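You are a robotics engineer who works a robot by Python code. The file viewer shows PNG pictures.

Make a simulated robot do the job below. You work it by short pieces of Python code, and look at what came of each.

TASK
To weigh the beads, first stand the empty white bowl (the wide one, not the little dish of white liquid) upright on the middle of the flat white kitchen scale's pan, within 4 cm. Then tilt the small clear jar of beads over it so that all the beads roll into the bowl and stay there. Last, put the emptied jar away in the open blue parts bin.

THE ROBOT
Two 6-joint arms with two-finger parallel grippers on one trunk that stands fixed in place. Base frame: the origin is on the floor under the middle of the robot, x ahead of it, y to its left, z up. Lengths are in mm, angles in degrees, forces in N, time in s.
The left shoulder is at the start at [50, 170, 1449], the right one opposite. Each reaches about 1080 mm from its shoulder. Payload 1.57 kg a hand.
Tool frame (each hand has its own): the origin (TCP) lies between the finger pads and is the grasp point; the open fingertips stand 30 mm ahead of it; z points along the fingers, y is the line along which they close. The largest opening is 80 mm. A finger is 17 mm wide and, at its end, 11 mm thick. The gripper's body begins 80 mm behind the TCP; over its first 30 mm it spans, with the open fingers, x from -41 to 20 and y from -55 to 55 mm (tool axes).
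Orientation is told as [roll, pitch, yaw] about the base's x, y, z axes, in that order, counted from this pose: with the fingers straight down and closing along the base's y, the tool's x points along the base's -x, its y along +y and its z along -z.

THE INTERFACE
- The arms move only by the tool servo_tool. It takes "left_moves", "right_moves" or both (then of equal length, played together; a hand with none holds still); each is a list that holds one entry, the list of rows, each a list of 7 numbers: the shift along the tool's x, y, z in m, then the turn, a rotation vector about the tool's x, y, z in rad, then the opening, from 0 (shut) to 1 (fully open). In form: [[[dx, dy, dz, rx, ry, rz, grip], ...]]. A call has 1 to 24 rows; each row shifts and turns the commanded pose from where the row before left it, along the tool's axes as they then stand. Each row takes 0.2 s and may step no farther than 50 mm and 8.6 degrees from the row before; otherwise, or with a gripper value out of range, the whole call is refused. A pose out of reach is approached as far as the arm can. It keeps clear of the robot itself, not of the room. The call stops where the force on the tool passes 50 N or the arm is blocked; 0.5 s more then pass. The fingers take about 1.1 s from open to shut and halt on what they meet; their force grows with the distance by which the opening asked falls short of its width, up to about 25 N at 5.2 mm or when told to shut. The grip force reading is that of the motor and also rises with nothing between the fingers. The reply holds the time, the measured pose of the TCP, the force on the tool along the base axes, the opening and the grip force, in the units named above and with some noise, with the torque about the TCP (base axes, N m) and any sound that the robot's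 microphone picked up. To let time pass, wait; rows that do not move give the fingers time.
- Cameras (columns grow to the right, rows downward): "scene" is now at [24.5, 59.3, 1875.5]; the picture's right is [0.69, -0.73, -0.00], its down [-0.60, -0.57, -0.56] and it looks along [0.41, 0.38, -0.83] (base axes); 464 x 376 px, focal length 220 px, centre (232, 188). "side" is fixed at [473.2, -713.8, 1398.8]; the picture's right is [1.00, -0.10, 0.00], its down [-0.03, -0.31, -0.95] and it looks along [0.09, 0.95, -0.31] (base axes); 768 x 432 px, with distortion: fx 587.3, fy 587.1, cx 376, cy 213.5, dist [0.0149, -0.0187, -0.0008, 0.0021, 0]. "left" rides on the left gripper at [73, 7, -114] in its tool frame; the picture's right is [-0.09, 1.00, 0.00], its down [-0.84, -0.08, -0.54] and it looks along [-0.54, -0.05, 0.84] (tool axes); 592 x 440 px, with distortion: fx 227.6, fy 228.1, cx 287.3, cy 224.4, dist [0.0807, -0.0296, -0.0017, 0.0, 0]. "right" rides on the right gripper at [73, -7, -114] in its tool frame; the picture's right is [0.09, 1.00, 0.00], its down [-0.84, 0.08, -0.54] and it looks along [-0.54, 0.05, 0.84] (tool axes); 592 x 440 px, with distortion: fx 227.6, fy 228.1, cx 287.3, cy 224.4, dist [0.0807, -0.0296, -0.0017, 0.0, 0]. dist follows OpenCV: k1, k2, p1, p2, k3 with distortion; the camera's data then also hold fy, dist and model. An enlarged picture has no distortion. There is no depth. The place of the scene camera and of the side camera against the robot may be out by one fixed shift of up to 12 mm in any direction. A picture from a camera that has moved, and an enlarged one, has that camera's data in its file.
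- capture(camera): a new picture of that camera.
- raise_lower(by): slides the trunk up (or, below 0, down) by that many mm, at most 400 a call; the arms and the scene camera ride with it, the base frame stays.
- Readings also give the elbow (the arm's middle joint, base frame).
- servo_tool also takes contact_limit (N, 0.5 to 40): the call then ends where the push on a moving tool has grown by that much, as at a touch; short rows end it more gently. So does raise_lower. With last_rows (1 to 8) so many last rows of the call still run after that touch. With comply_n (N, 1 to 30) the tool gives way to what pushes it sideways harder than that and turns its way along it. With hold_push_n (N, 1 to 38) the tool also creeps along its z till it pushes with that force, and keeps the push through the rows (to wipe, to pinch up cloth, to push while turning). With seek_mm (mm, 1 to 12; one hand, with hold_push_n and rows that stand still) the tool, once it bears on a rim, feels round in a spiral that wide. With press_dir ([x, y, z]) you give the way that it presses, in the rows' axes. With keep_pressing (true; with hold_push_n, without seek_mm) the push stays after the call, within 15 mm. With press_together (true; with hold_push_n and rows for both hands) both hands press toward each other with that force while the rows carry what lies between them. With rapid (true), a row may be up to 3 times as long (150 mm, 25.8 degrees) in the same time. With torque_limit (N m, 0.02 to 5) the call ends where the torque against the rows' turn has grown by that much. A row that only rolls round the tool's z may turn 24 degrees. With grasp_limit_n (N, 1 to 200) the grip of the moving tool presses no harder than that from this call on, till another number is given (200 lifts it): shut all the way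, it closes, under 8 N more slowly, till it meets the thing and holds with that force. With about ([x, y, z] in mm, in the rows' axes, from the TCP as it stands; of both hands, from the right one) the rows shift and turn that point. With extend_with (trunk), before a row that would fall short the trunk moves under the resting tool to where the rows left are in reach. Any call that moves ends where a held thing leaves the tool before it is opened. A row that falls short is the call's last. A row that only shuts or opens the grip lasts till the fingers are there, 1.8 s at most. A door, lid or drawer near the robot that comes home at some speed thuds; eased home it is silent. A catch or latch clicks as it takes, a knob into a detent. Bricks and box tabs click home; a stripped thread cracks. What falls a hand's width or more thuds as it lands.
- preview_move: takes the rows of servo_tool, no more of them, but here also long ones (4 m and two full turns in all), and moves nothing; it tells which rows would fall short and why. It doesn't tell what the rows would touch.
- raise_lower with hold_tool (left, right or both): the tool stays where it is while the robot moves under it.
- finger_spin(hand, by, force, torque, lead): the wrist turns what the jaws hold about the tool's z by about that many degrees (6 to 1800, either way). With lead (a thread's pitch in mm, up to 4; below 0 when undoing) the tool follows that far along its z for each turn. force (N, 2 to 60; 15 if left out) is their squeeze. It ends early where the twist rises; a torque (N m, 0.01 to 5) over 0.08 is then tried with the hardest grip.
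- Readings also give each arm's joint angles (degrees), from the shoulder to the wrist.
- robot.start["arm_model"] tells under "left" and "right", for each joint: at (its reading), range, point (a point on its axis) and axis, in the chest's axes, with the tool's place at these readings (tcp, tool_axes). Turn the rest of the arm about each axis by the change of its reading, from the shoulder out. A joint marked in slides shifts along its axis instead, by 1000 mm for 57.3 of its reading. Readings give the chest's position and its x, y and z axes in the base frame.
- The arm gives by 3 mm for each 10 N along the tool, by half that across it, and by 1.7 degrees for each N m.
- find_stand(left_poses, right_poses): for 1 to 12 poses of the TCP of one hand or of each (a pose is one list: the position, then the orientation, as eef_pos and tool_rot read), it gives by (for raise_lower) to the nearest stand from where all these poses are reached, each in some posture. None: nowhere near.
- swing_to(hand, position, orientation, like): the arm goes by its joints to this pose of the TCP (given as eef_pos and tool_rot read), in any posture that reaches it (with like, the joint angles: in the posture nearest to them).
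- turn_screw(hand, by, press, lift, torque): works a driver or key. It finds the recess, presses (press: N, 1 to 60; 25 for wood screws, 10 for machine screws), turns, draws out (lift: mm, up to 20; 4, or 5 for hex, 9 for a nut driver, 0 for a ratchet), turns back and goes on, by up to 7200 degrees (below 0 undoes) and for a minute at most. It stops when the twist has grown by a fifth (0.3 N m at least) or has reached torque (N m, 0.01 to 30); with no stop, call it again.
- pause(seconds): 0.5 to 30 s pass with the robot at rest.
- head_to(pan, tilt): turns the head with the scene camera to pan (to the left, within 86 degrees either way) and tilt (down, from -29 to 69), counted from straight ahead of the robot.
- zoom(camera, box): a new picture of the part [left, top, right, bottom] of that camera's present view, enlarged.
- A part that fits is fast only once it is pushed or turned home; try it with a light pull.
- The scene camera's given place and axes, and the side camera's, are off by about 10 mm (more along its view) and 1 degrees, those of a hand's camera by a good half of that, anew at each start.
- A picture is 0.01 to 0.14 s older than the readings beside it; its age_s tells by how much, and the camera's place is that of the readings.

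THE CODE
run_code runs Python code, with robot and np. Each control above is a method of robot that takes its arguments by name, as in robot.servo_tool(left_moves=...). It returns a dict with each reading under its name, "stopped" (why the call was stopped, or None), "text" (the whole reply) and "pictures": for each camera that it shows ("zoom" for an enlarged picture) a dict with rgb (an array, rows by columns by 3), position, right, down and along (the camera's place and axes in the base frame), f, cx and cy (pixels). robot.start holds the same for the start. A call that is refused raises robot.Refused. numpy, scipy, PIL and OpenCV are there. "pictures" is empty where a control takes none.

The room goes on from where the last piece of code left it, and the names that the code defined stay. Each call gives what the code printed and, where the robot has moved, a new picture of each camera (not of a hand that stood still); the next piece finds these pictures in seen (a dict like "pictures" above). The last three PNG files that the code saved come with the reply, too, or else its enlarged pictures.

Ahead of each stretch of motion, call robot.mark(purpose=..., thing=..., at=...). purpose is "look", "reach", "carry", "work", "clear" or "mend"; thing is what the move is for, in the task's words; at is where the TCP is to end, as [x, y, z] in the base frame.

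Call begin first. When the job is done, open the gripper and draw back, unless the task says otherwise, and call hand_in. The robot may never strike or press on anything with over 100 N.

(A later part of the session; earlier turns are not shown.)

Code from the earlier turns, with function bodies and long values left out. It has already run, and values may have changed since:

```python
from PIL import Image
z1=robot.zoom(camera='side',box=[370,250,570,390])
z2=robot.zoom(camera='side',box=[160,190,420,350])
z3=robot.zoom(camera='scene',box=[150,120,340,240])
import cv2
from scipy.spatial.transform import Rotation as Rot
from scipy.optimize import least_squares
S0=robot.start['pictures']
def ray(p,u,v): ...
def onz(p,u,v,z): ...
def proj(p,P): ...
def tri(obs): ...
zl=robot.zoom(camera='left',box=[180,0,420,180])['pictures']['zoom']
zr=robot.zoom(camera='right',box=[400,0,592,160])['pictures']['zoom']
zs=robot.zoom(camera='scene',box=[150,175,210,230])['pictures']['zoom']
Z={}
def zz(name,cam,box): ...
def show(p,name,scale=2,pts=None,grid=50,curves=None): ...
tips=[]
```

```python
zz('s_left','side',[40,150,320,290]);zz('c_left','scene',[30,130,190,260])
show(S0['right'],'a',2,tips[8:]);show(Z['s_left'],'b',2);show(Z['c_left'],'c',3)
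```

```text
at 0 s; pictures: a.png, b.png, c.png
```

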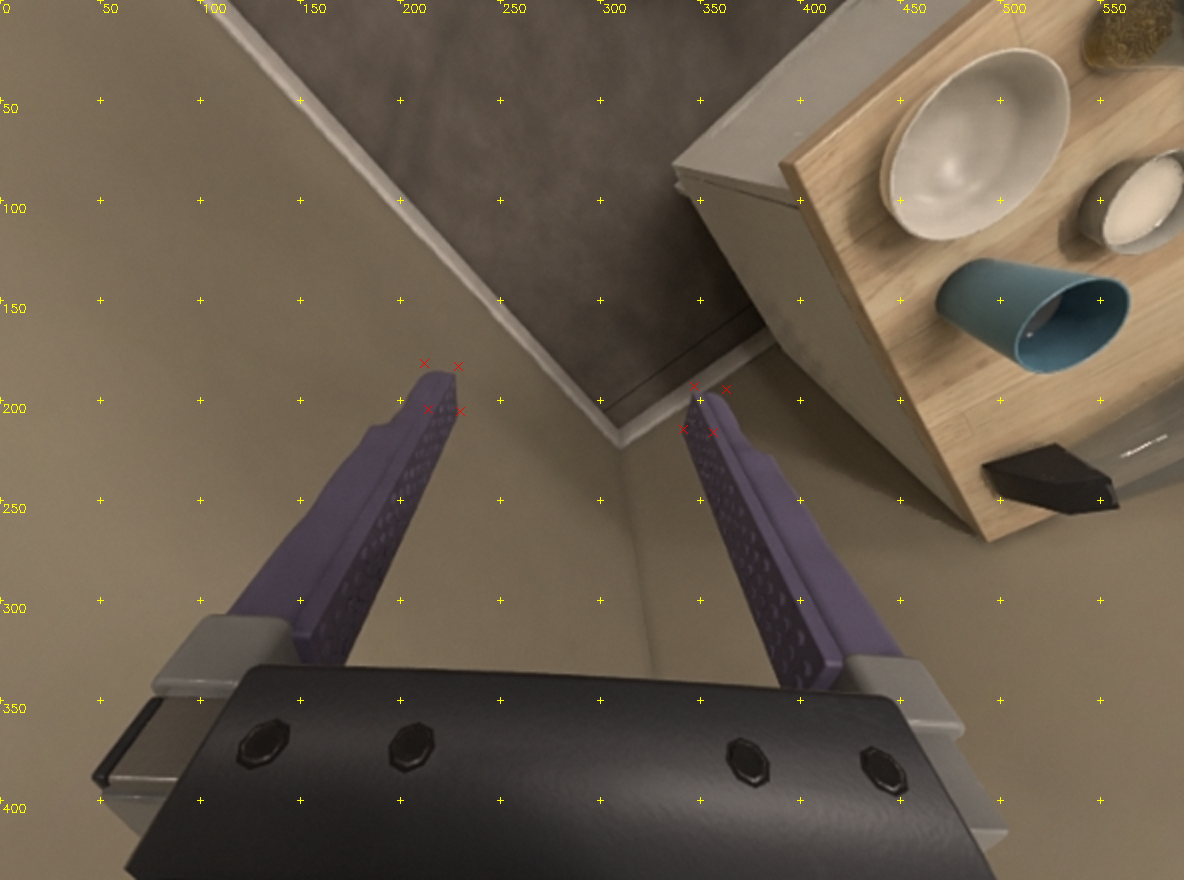

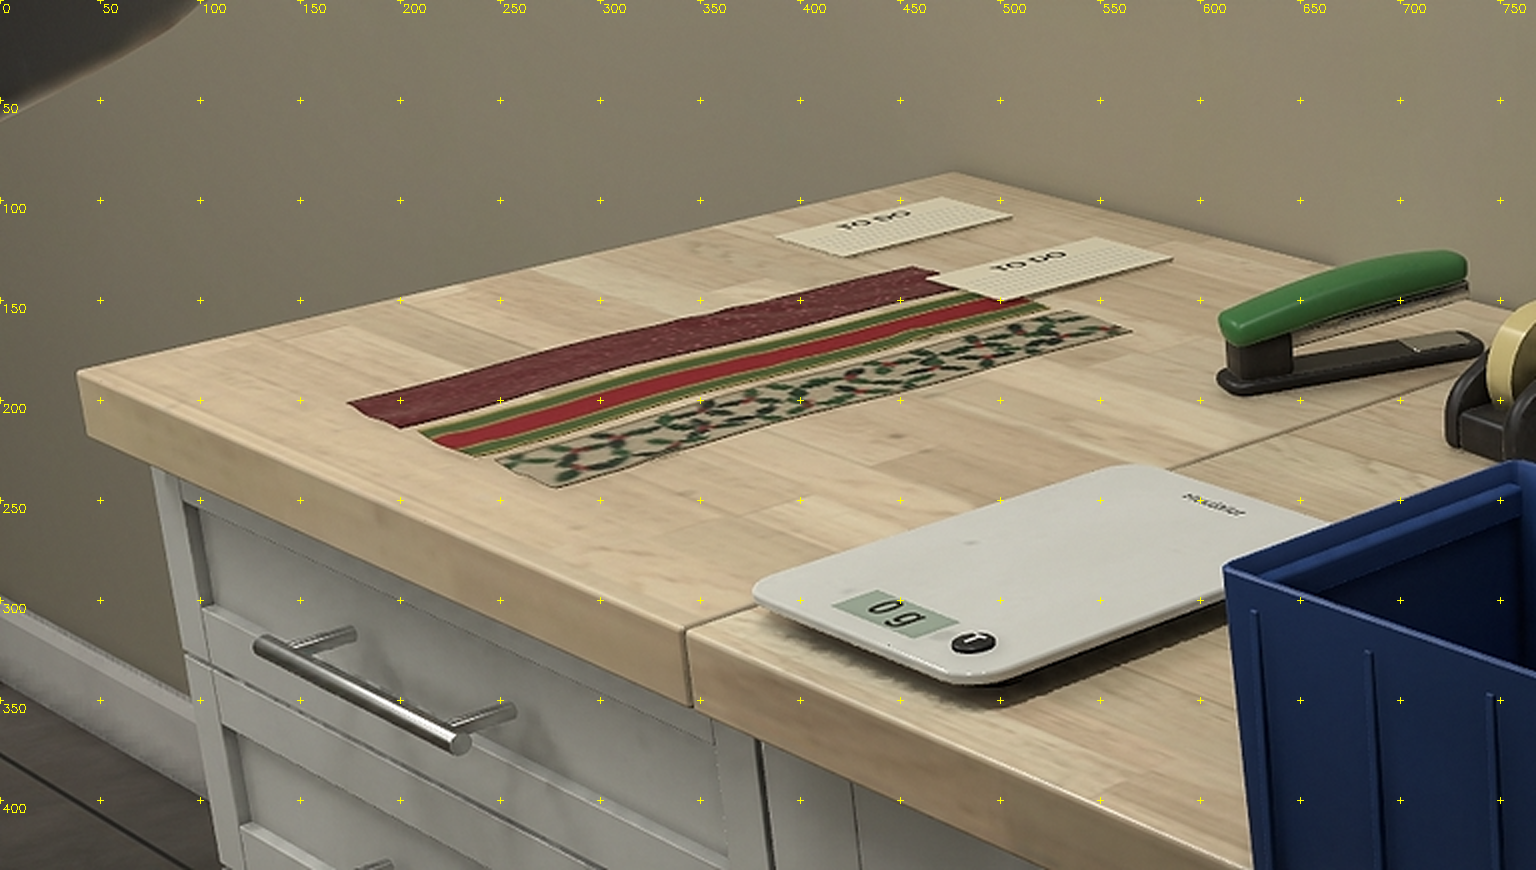

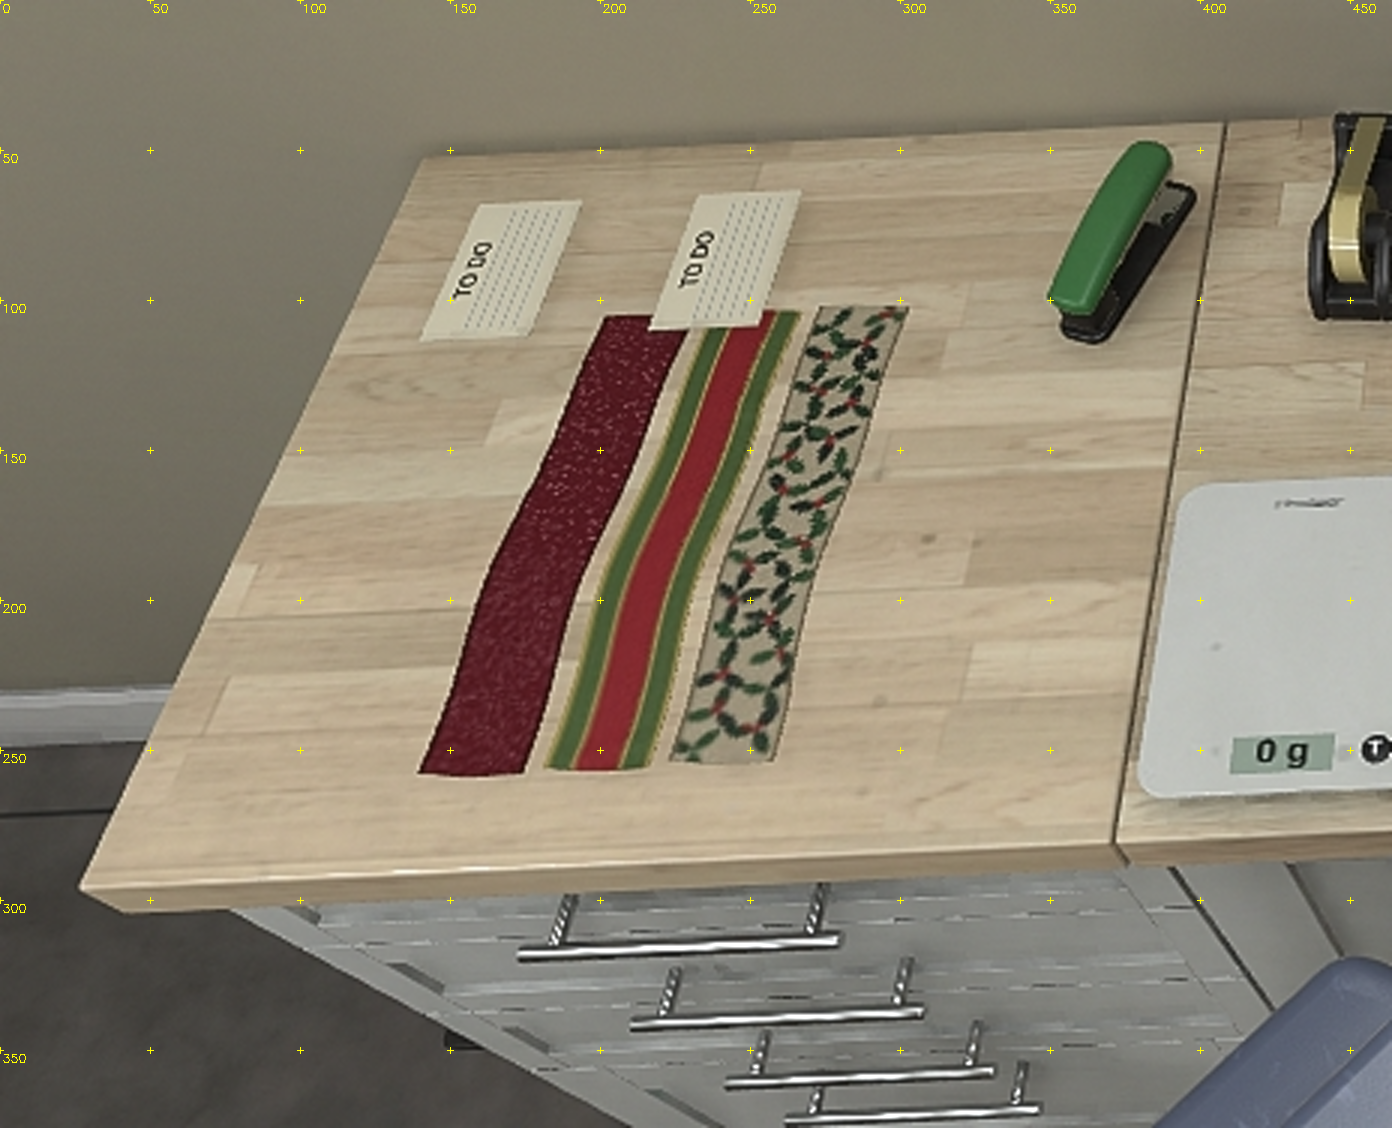

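```python
for k in S0: Z[k+'0']=S0[k]
CAM={'s':'side','c':'scene','l':'left','r':'right'}
camof={k:CAM[k[0]] for k in Z};camof['scene0']='scene'
SC={k:(3 if camof[k]=='scene' else 2) for k in Z}
def corr(p,d):
    q=dict(p);M=np.stack([p['right'],p['down'],p['along']],1)
    q['position']=p['position']+M@d[:3];M2=M@Rot.from_rotvec(np.radians(d[3:])).as_matrix()
    q['right'],q['down'],q['along']=M2.T;return q
PL=np.array([793.0,170.4,1228.0]);PR=np.array([793.0,-169.8,1228.2])
known=[ # picture,u,v,3D
('s_fing',180,208,PL+[-8.5,40,-30]),('s_fing',243,207,PL+[8.5,40,-30]),('s_fing',293,281,PL+[-8.5,-40,-30]),
('s_fing',838,632,PR+[-8.5,40,-30]),('s_fing',934,629,PR+[8.5,40,-30]),('s_fing',1111,805,PR+[-8.5,-40,-30]),
('c_fing',203,475,PL+[-8.5,-40,-30]),('c_fing',882,838,PR+[-8.5,40,-30]),('c_fing',1135,973,PR+[-8.5,-40,-30]),
('left0',462,389,PL+[-8.5,-40,-30]),('left0',470,431,PL+[8.5,-40,-30]),('left0',709,368,PL+[-8.5,40,-30]),('left0',707,413,PL+[8.5,40,-30]),
('right0',456,372,PR+[-8.5,-40,-30]),('right0',457,418,PR+[8.5,-40,-30]),('right0',693,391,PR+[-8.5,40,-30]),('right0',683,432,PR+[8.5,40,-30]),
]
pts={ # on the table if the name begins with T
'Tfr':[('s_right',745,759),('c_all',1365,849),('l1',66,382),('r1',76,474)],
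'Tbr':[('s_right',1175,328),('right0',989,541)],
'Tgap':[('s_left',688,629),('c_left',1115,842)],
'Tfl':[('s_left',77,372),('c_left',80,887)],
'Tbl':[('s_left',953,171),('c_left',424,157)],
'Tcard1':[('s_left',1013,216),('c_left',583,200)],
'Trib1':[('s_left',347,403),('c_left',418,772)],
'Trib2':[('s_left',555,488),('c_left',773,761)],
'Trib3':[('s_left',1133,331),('c_left',909,307)],
'Twood1':[('s_obj',452,672),('r1',624,72)],
'Tbtn':None,
'btn':[('s_bin',373,368),('c_all',281,829)],
'spot':[('s_bin',372,270),('c_all',146,743)],
'disp1':[('s_bin',232,333),('c_all',157,851)],
'disp2':[('s_bin',361,349),('c_all',247,816)],
'red':[('s_right',681,55),('c_all',868,233),('left0',1174,279)],
'prbtn':[('s_bin',1209,138),('c_all',555,413)],
'paper1':[('s_bin',1075,193),('c_all',472,465)],
'paper2':[('s_bin',1188,223),('c_all',555,461)],
'binBL':[('s_bin',912,188),('c_all',603,617)],
'ink':[('s_obj',620,205),('left0',853,92)],
'noz':[('s_right',1047,389),('right0',982,466)],
'room':[('left0',552,444),('right0',621,446),('c_fing',175,879)],
}
del pts['Tbtn']
circ={
'bowl':{'s_obj':[(568,497),(600,445),(680,411),(760,401),(860,411),(960,445),(1015,489),(1032,530),(1000,586),(930,620),(830,633),(720,621),(630,583),(585,541)],
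        'l1':[(350,14),(240,50),(180,135),(157,240),(175,365),(240,460),(375,512),(480,475),(545,385),(564,280),(540,165),(470,60)],
        'r1':[(650,185),(740,215),(778,320),(745,460),(660,578),(560,645),(450,676),(360,640),(319,530),(350,400),(440,280),(550,208)],
        'c_all':[(1141,725),(1165,678),(1220,660),(1285,685),(1319,745),(1295,795),(1240,811),(1175,785)]},
'cup':{'s_obj':[(954,133),(1000,98),(1070,89),(1160,102),(1228,155),(1190,189),(1120,199),(1020,184)],
       'l1':[(710,536),(620,575),(575,675),(610,765),(695,798),(790,752),(829,655),(795,570)],
       'right0':[(1105,278),(1130,300),(1100,350),(1045,373),(1014,345),(1050,293)]},
'dish':{'s_obj':[(585,258),(630,222),(705,210),(800,228),(846,272),(810,310),(730,324),(630,305)],
        'l1':[(975,143),(880,180),(825,260),(812,330),(845,420),(920,456),(1010,415),(1065,325),(1074,260),(1045,175)],
        'r1':[(1110,437),(1168,495),(1130,610),(1030,692),(935,720),(863,660),(900,558),(1000,470)]},
}
cams=['side','scene','left','right']
def solveBA(verbose=True):
    global DC,PT,CI,TZ
    names=list(pts);cn=list(circ)
    x0=[np.zeros(24),[870.]]
    for n in names: x0.append(tri([(Z[k],u/SC[k],v/SC[k]) for k,u,v in pts[n]])[0])
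    for n in cn:
        X=tri([(Z[k],*(np.mean(v,0)/SC[k])) for k,v in circ[n].items()])[0];x0.append(list(X)+[40])
    x0=np.concatenate(x0)
    def nrm(k,u,v):
        p=Z[k];o,d=ray(p,u/SC[k],v/SC[k]);M=np.stack([p['right'],p['down'],p['along']],1);return np.linalg.solve(M,d)
    kn=[(k,nrm(k,u,v),X) for k,u,v,X in known]
    po=[[(k,nrm(k,u,v)) for k,u,v in pts[n]] for n in names]
    co=[[(k,np.array([nrm(k,u,v) for u,v in L])) for k,L in circ[n].items()] for n in cn]
    sig={'side':0.0007,'scene':0.0015,'left':0.0025,'right':0.0025}
    def res(x,rep=False):
        D={c:x[6*i:6*i+6] for i,c in enumerate(cams)}
        C={}
        for k in camof:
            q=corr(Z[k],D[camof[k]]);C[k]=(q['position'],np.stack([q['right'],q['down'],q['along']],1))
        r=[]
        for c in cams:
            s=(10,1) if c in('side','scene') else (4,0.5)
            r+=list(D[c][:3]/s[0])+list(D[c][3:]/s[1])
        for k,n,X in kn:
            o,M=C[k];w=X-o;L=np.linalg.norm(w);e=np.cross(M@n,w/L)/np.hypot(sig[camof[k]],0.6/L);r+=list(e)
            if rep: print('known',k,np.linalg.norm(e).round(1),end='; ')
        i=25
        for nme,L in zip(names,po):
            X=x[i:i+3];i+=3;es=[]
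            if nme[0]=='T': r.append((X[2]-x[24])/1.0)
            for k,n in L:
                o,M=C[k];w=X-o;e=np.cross(M@n,w/np.linalg.norm(w))/sig[camof[k]];r+=list(e);es.append(np.linalg.norm(e))
            if rep: print(nme,X,np.array(es))
        for nme,L in zip(cn,co):
            X=x[i:i+4];i+=4;es=[]
            for k,N in L:
                o,M=C[k];d=N@M.T;t=(X[2]-o[2])/d[:,2];Q=o+d*t[:,None]
                e=(np.linalg.norm(Q[:,:2]-X[:2],axis=1)-X[3])/(sig[camof[k]]*t*1.5);r+=list(e);es.append(np.sqrt(np.mean(e**2)))
            if rep: print(nme,X,np.array(es))
        return np.array(r)
    s=least_squares(res,x0,loss='soft_l1',x_scale='jac');x=s.x
    if verbose: res(x,True)
    DC={c:x[6*i:6*i+6] for i,c in enumerate(cams)};TZ=x[24]
    PT={n:x[25+3*i:28+3*i] for i,n in enumerate(names)};j=25+3*len(names)
    CI={n:x[j+4*i:j+4*i+4] for i,n in enumerate(cn)}
    cov=np.linalg.inv(s.jac.T@s.jac);sd=np.sqrt(np.diag(cov))
    print(DC,TZ,'sd table',sd[24],'sd bowl',sd[j:j+4])
solveBA()
def C(k): return corr(Z[k],DC[camof[k]])
```

```text
known s_fing 0.4; known s_fing 0.6; known s_fing 0.7; known s_fing 0.5; known s_fing 0.5; known s_fing 1.0; known c_fing 0.9; known c_fing 0.9; known c_fing 0.2; known left0 0.3; known left0 1.7; known left0 0.7; known left0 1.4; known right0 0.2; known right0 0.9; known right0 0.2; known right0 0.8; Tfr [719.89  13.88 869.79] [0.62 0.21 0.31 1.25]
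Tbr [1125.45  419.57  870.27] [0.42 0.94]
Tgap [ 85.86 646.91 870.42] [0.38 0.65]
Tfl [-339.98 1070.99  870.28] [0.26 0.24]
Tbl [  67.01 1479.79  870.26] [0.36 0.28]
Tcard1 [ 125.82 1349.64  870.43] [0.11 0.14]
Trib1 [-171.65  994.59  870.48] [0.2 0.2]
Trib2 [-22.84 841.68 870.63] [0.41 0.27]
Trib3 [ 230.78 1081.98  870.33] [0.13 0.22]
Twood1 [614.64 135.47 870.95] [0.59 0.96]
btn [222.38 568.92 890.78] [0.09 0.17]
spot [202.41 694.2  888.52] [0.04 0.07]
disp1 [154.27 620.68 888.98] [0.05 0.09]
disp2 [213.24 594.88 889.31] [0.11 0.18]
red [ 833.19  549.86 1022.17] [0.41 0.5  0.87]
prbtn [582.84 648.42 952.96] [0.2  0.38]
paper1 [523.67 683.14 916.97] [0.01 0.02]
paper2 [571.79 638.92 916.  ] [0.36 0.76]
binBL [451.26 474.46 994.58] [0. 0.]
ink [713.69 386.86 886.72] [0.13 0.18]
noz [1007.97  346.87  868.41] [0.07 0.14]
room [1472.34   38.47  143.43] [0.72 0.59 1.3 ]
bowl [704.1  125.56 920.1   59.94] [0.5  0.53 0.3  0.56]
cup [810.18 217.35 979.5   37.92] [0.52 0.16 0.62]
dish [725.21 302.78 904.54  39.98] [0.41 0.19 0.51]
{'side': array([-11.09,  -6.35,   7.  ,  -0.27,   0.1 ,   0.33]), 'scene': array([  7.15,  -8.05, -12.33,  -0.62,  -0.88,   1.17]), 'left': array([-4.53, -1.97,  6.37, -0.16,  0.29,  0.04]), 'right': array([ 0.86, -2.54,  0.36, -0.18, -0.1 ,  0.33])} 870.3837783502021 sd table 2.2645182448455863 sd bowl [1.   1.35 1.48 0.32]
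at 0 s; pictures: none, as the robot has not moved
```

```python
zz('s_jar','side',[385,275,440,345]);camof['s_jar']='side';SC['s_jar']=2
def oz(k,u,v,z): return onz(C(k),u/SC[k],v/SC[k],z)
print('bin top',[oz('s_bin',*q,994.6) for q in[(621,293),(912,188),(1390,326),(1113,462)]])
print('bin bottom',[oz('s_bin',*q,TZ) for q in[(653,606),(1113,803)]])
SC['c_scale']=1
sc=[oz('c_scale',*q,889) for q in[(135,73),(345,64),(330,314),(98,321)]];print('scale',sc,np.mean(sc,0))
print('disp',[oz('c_scale',*q,889) for q in[(177,273),(258,270),(255,299),(174,303),(289,282),(237,89)]])
print('jar bottom',[oz('s_obj',*q,TZ) for q in[(292,500),(330,541),(400,556),(470,543),(498,505)]])
show(C('s_jar'),'a',2)
```

```text
bin top [array([348.05, 372.12, 994.6 ]), array([451.27, 474.41, 994.6 ]), array([614.92, 310.54, 994.6 ]), array([512.83, 206.99, 994.6 ])]
bin bottom [array([351.58, 373.99, 870.38]), array([511.2 , 214.51, 870.38])]
scale [array([261.73, 805.9 , 889.  ]), array([382.32, 684.89, 889.  ]), array([226.03, 527.69, 889.  ]), array([107.56, 649.85, 889.  ])] [244.41 667.08 889.  ]
disp [array([171.26, 637.55, 889.  ]), array([213.68, 594.45, 889.  ]), array([196.77, 577.83, 889.  ]), array([154.33, 619.79, 889.  ]), array([222.79, 569.71, 889.  ]), array([307.5 , 731.71, 889.  ])]
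jar bottom [array([584.23, 232.59, 870.38]), array([592.05, 208.27, 870.38]), array([610.6 , 197.93, 870.38]), array([631.51, 202.91, 870.38]), array([643.29, 223.31, 870.38])]
at 0 s; pictures: a.png
```

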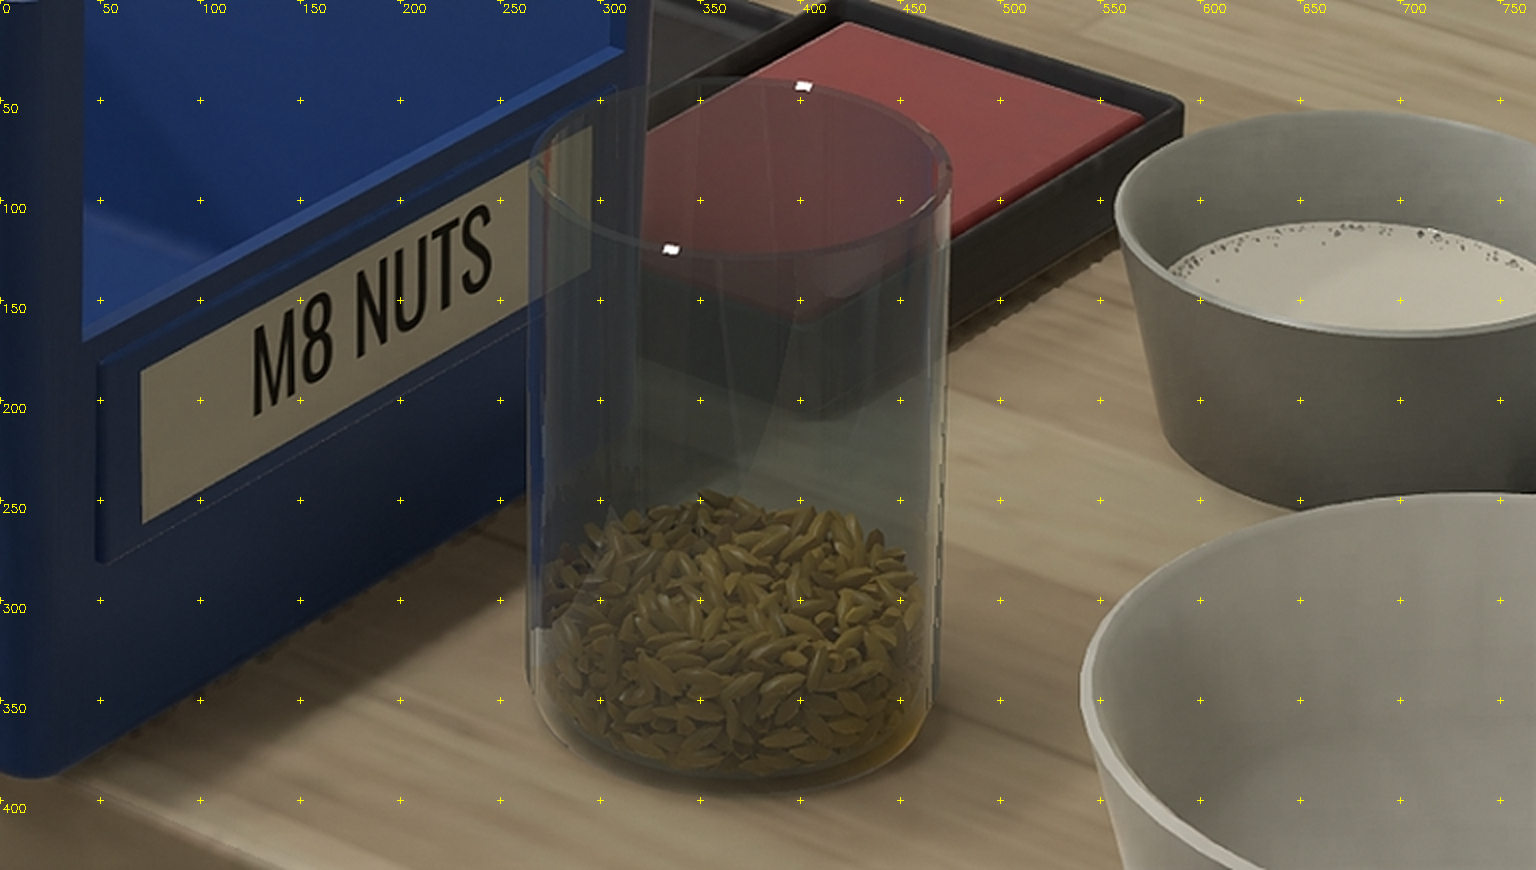

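```python
def circle(c,r,z,n=60):
    a=np.linspace(0,2*np.pi,n);return np.stack([c[0]+r*np.cos(a),c[1]+r*np.sin(a),np.full(n,z)],1)
top=[(529,165),(570,112),(650,84),(735,77),(850,92),(920,128),(953,175),(920,220),(840,250),(740,259),(640,247),(560,212)]
bot=[(527,690),(570,752),(650,785),(735,795),(830,783),(900,750),(937,702)]
def f(x):
    r=[np.linalg.norm(oz('s_jar',*q,x[3])[:2]-x[:2])-x[2] for q in top]+[np.linalg.norm(oz('s_jar',*q,TZ)[:2]-x[:2])-x[2] for q in bot]
    r+=[np.linalg.norm(oz('r1',*q,TZ)[:2]-x[:2])-x[2] for q in[(815,170),(835,90),(835,225),(880,245)]]
    r+=[np.linalg.norm(oz('r1',*q,x[3])[:2]-x[:2])-x[2] for q in[(1132,130),(1150,190),(1150,50)]]
    return r
s=least_squares(f,[613,228,30,960]);print(s.x,s.fun);JAR=s.x
B=CI['bowl']
cv=[circle(JAR,JAR[2],TZ),circle(JAR,JAR[2],JAR[3]),circle(B,60,920),circle(B,52,893),circle(B,28,TZ)]
show(C('s_obj'),'a',2,curves=cv,grid=0);show(C('r1'),'b',2,curves=cv,grid=0);show(C('l1'),'c',2,curves=cv,grid=0)
print(robot.preview_move(left_moves=[[[0,0,0.04,0,0,0,1]]*6])['text'])
print(robot.find_stand(left_poses=[[704,125,920,0,0,0]])['text'])
```

```text
[613.61 228.72  29.86 954.3 ] [-0.06 -0.15  0.18  0.23  0.41 -0.46  0.41  0.15 -0.17 -0.22 -0.01 -0.17
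 -0.13 -0.32 -0.38 -0.52 -0.86 -1.08 -0.03  0.08  1.94 -0.93  0.31  0.15
  0.14  1.49]
left hand would fall short: row 1, 2, 3, 4, 5, 6 (row 1: the arm can't take that pose from this posture; short by 39.0 mm and 0.0 degrees; no clear posture reaches the last pose from here; with extend_with the robot looks for a place from which the rows are in reach)
by: None
at 0 s; pictures: scene, side, a.png, b.png, c.png
```

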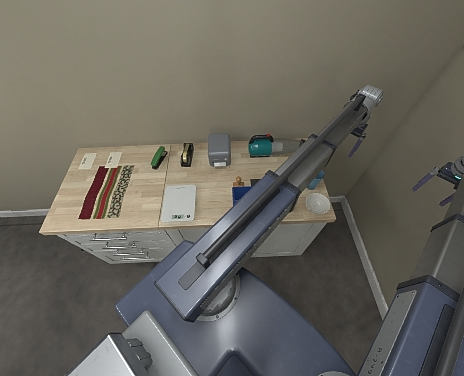

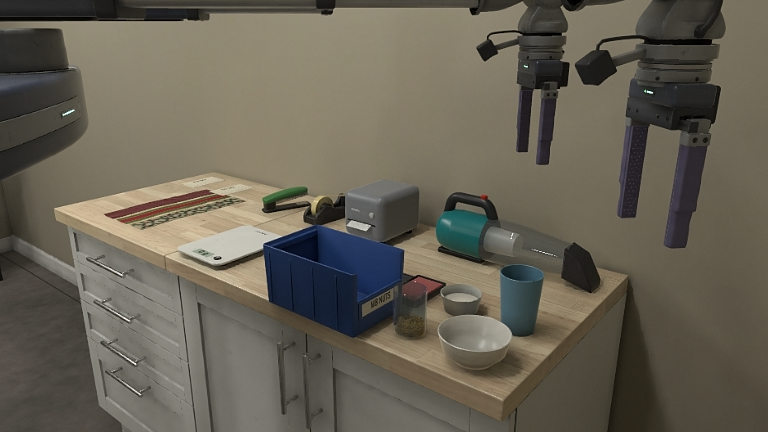

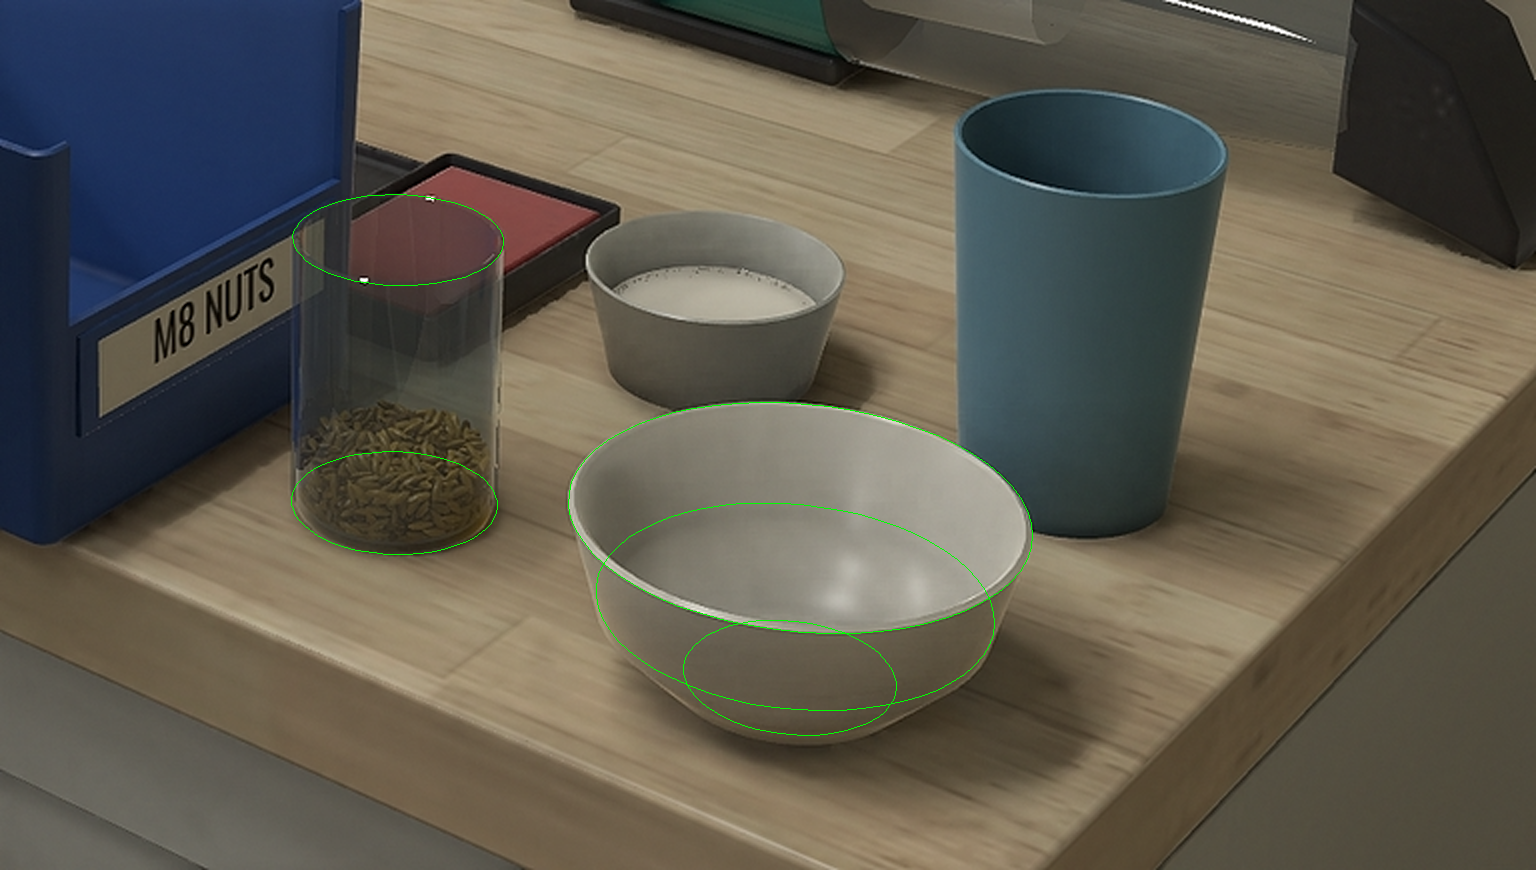

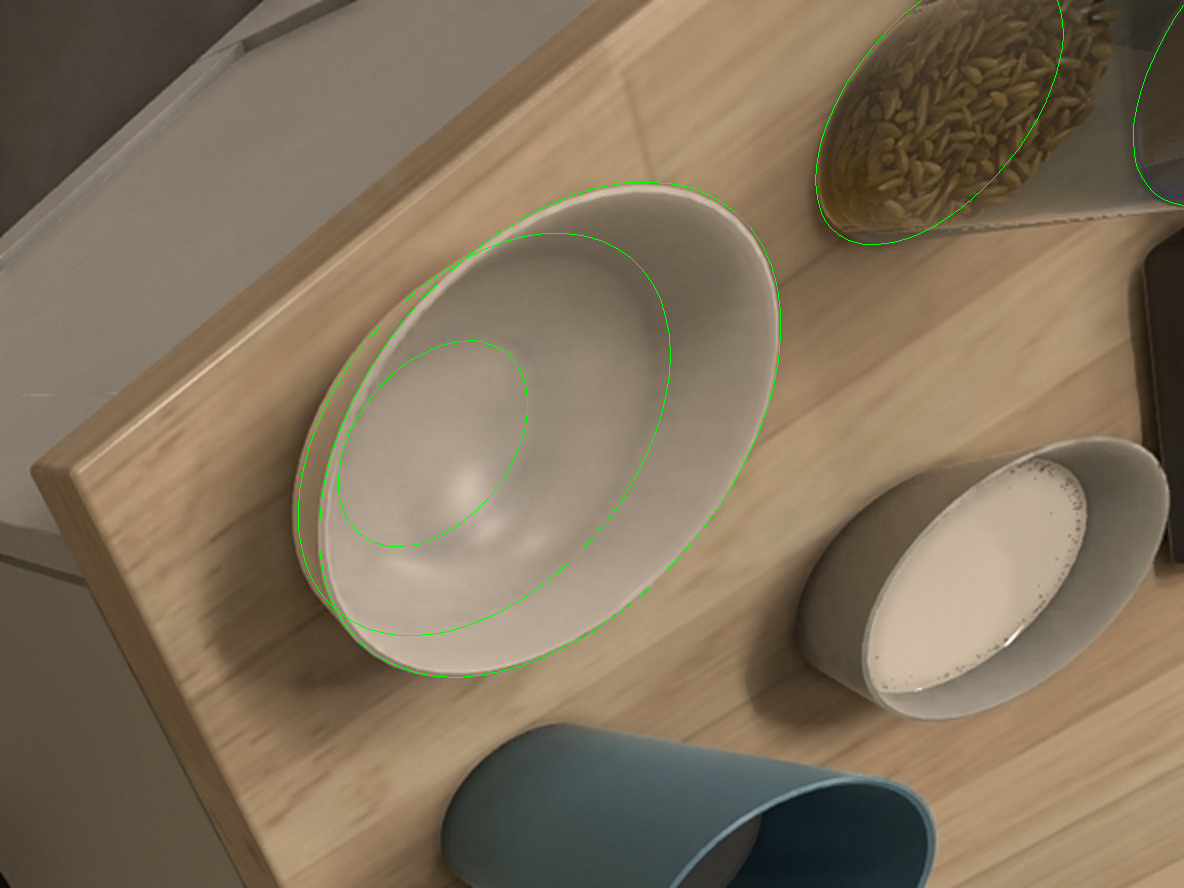

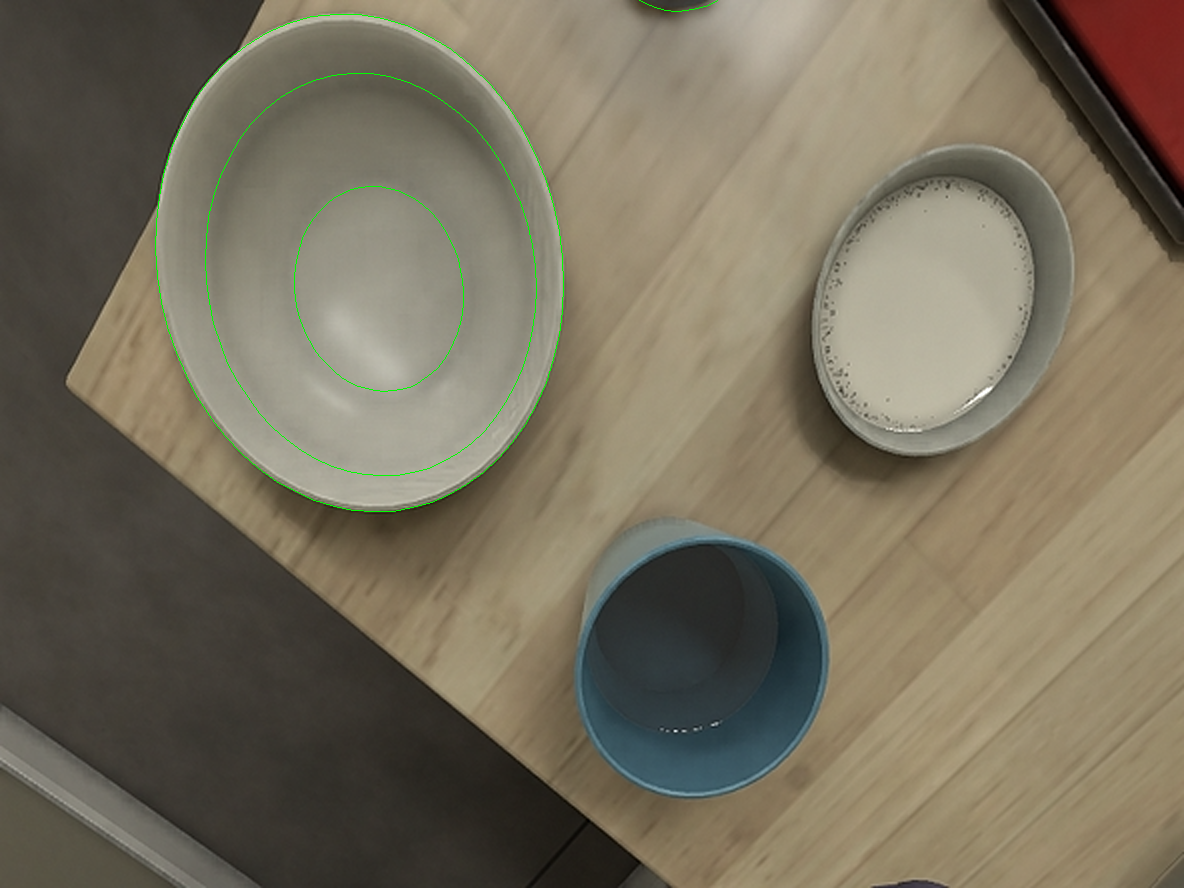

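```python
def zz(name,cam,box):
    Z[name]=robot.zoom(camera=cam,box=box)['pictures']['zoom'];camof[name]=cam;SC[name]=3 if cam=='scene' else 2;return C(name)
def onplane(p,u,v,n,d0):
    o,d=ray(p,u,v);n=np.array(n,float);return o+d*(d0-n@o)/(n@d)
for q in[(1135,608),(1370,483),(1133,450),(1372,333),(1390,326),(1113,462)]:
    print(onplane(C('s_bin'),q[0]/2,q[1]/2,[1,-1,0],303))
def box(lo,hi):
    import itertools
    c=np.array(list(itertools.product(*zip(lo,hi))),float)
    return [c[[0,1,3,2,0,4,5,7,6,4]],c[[1,5]],c[[3,7]],c[[2,6]]]
R0=np.diag([-1.,1,-1])
def toolcurves(P,R):
    cs=box([-41,-55,-110],[20,55,-80])+[circle([0,0],38,z) for z in(-125,-160)]+box([58,-15,-140],[98,15,-105])+[np.array([[0,0,-220],[400,0,-220.]])]
    return [c@R.T+P for c in cs]
show(zz('s_hand','side',[460,0,740,170]),'a',2,curves=toolcurves(PL,R0)+toolcurves(PR,R0))
show(zz('s_arm','side',[0,0,500,200]),'b',2)
show(zz('c_hand','scene',[310,70,410,170]),'c',3,curves=toolcurves(PL,R0))
```

```text
[519.53 216.53 939.18]
[607.59 304.59 938.53]
[519.72 216.72 994.04]
[607.86 304.86 994.58]
[615.16 312.16 993.95]
[513.   210.   993.25]
at 0 s; pictures: a.png, b.png, c.png
```

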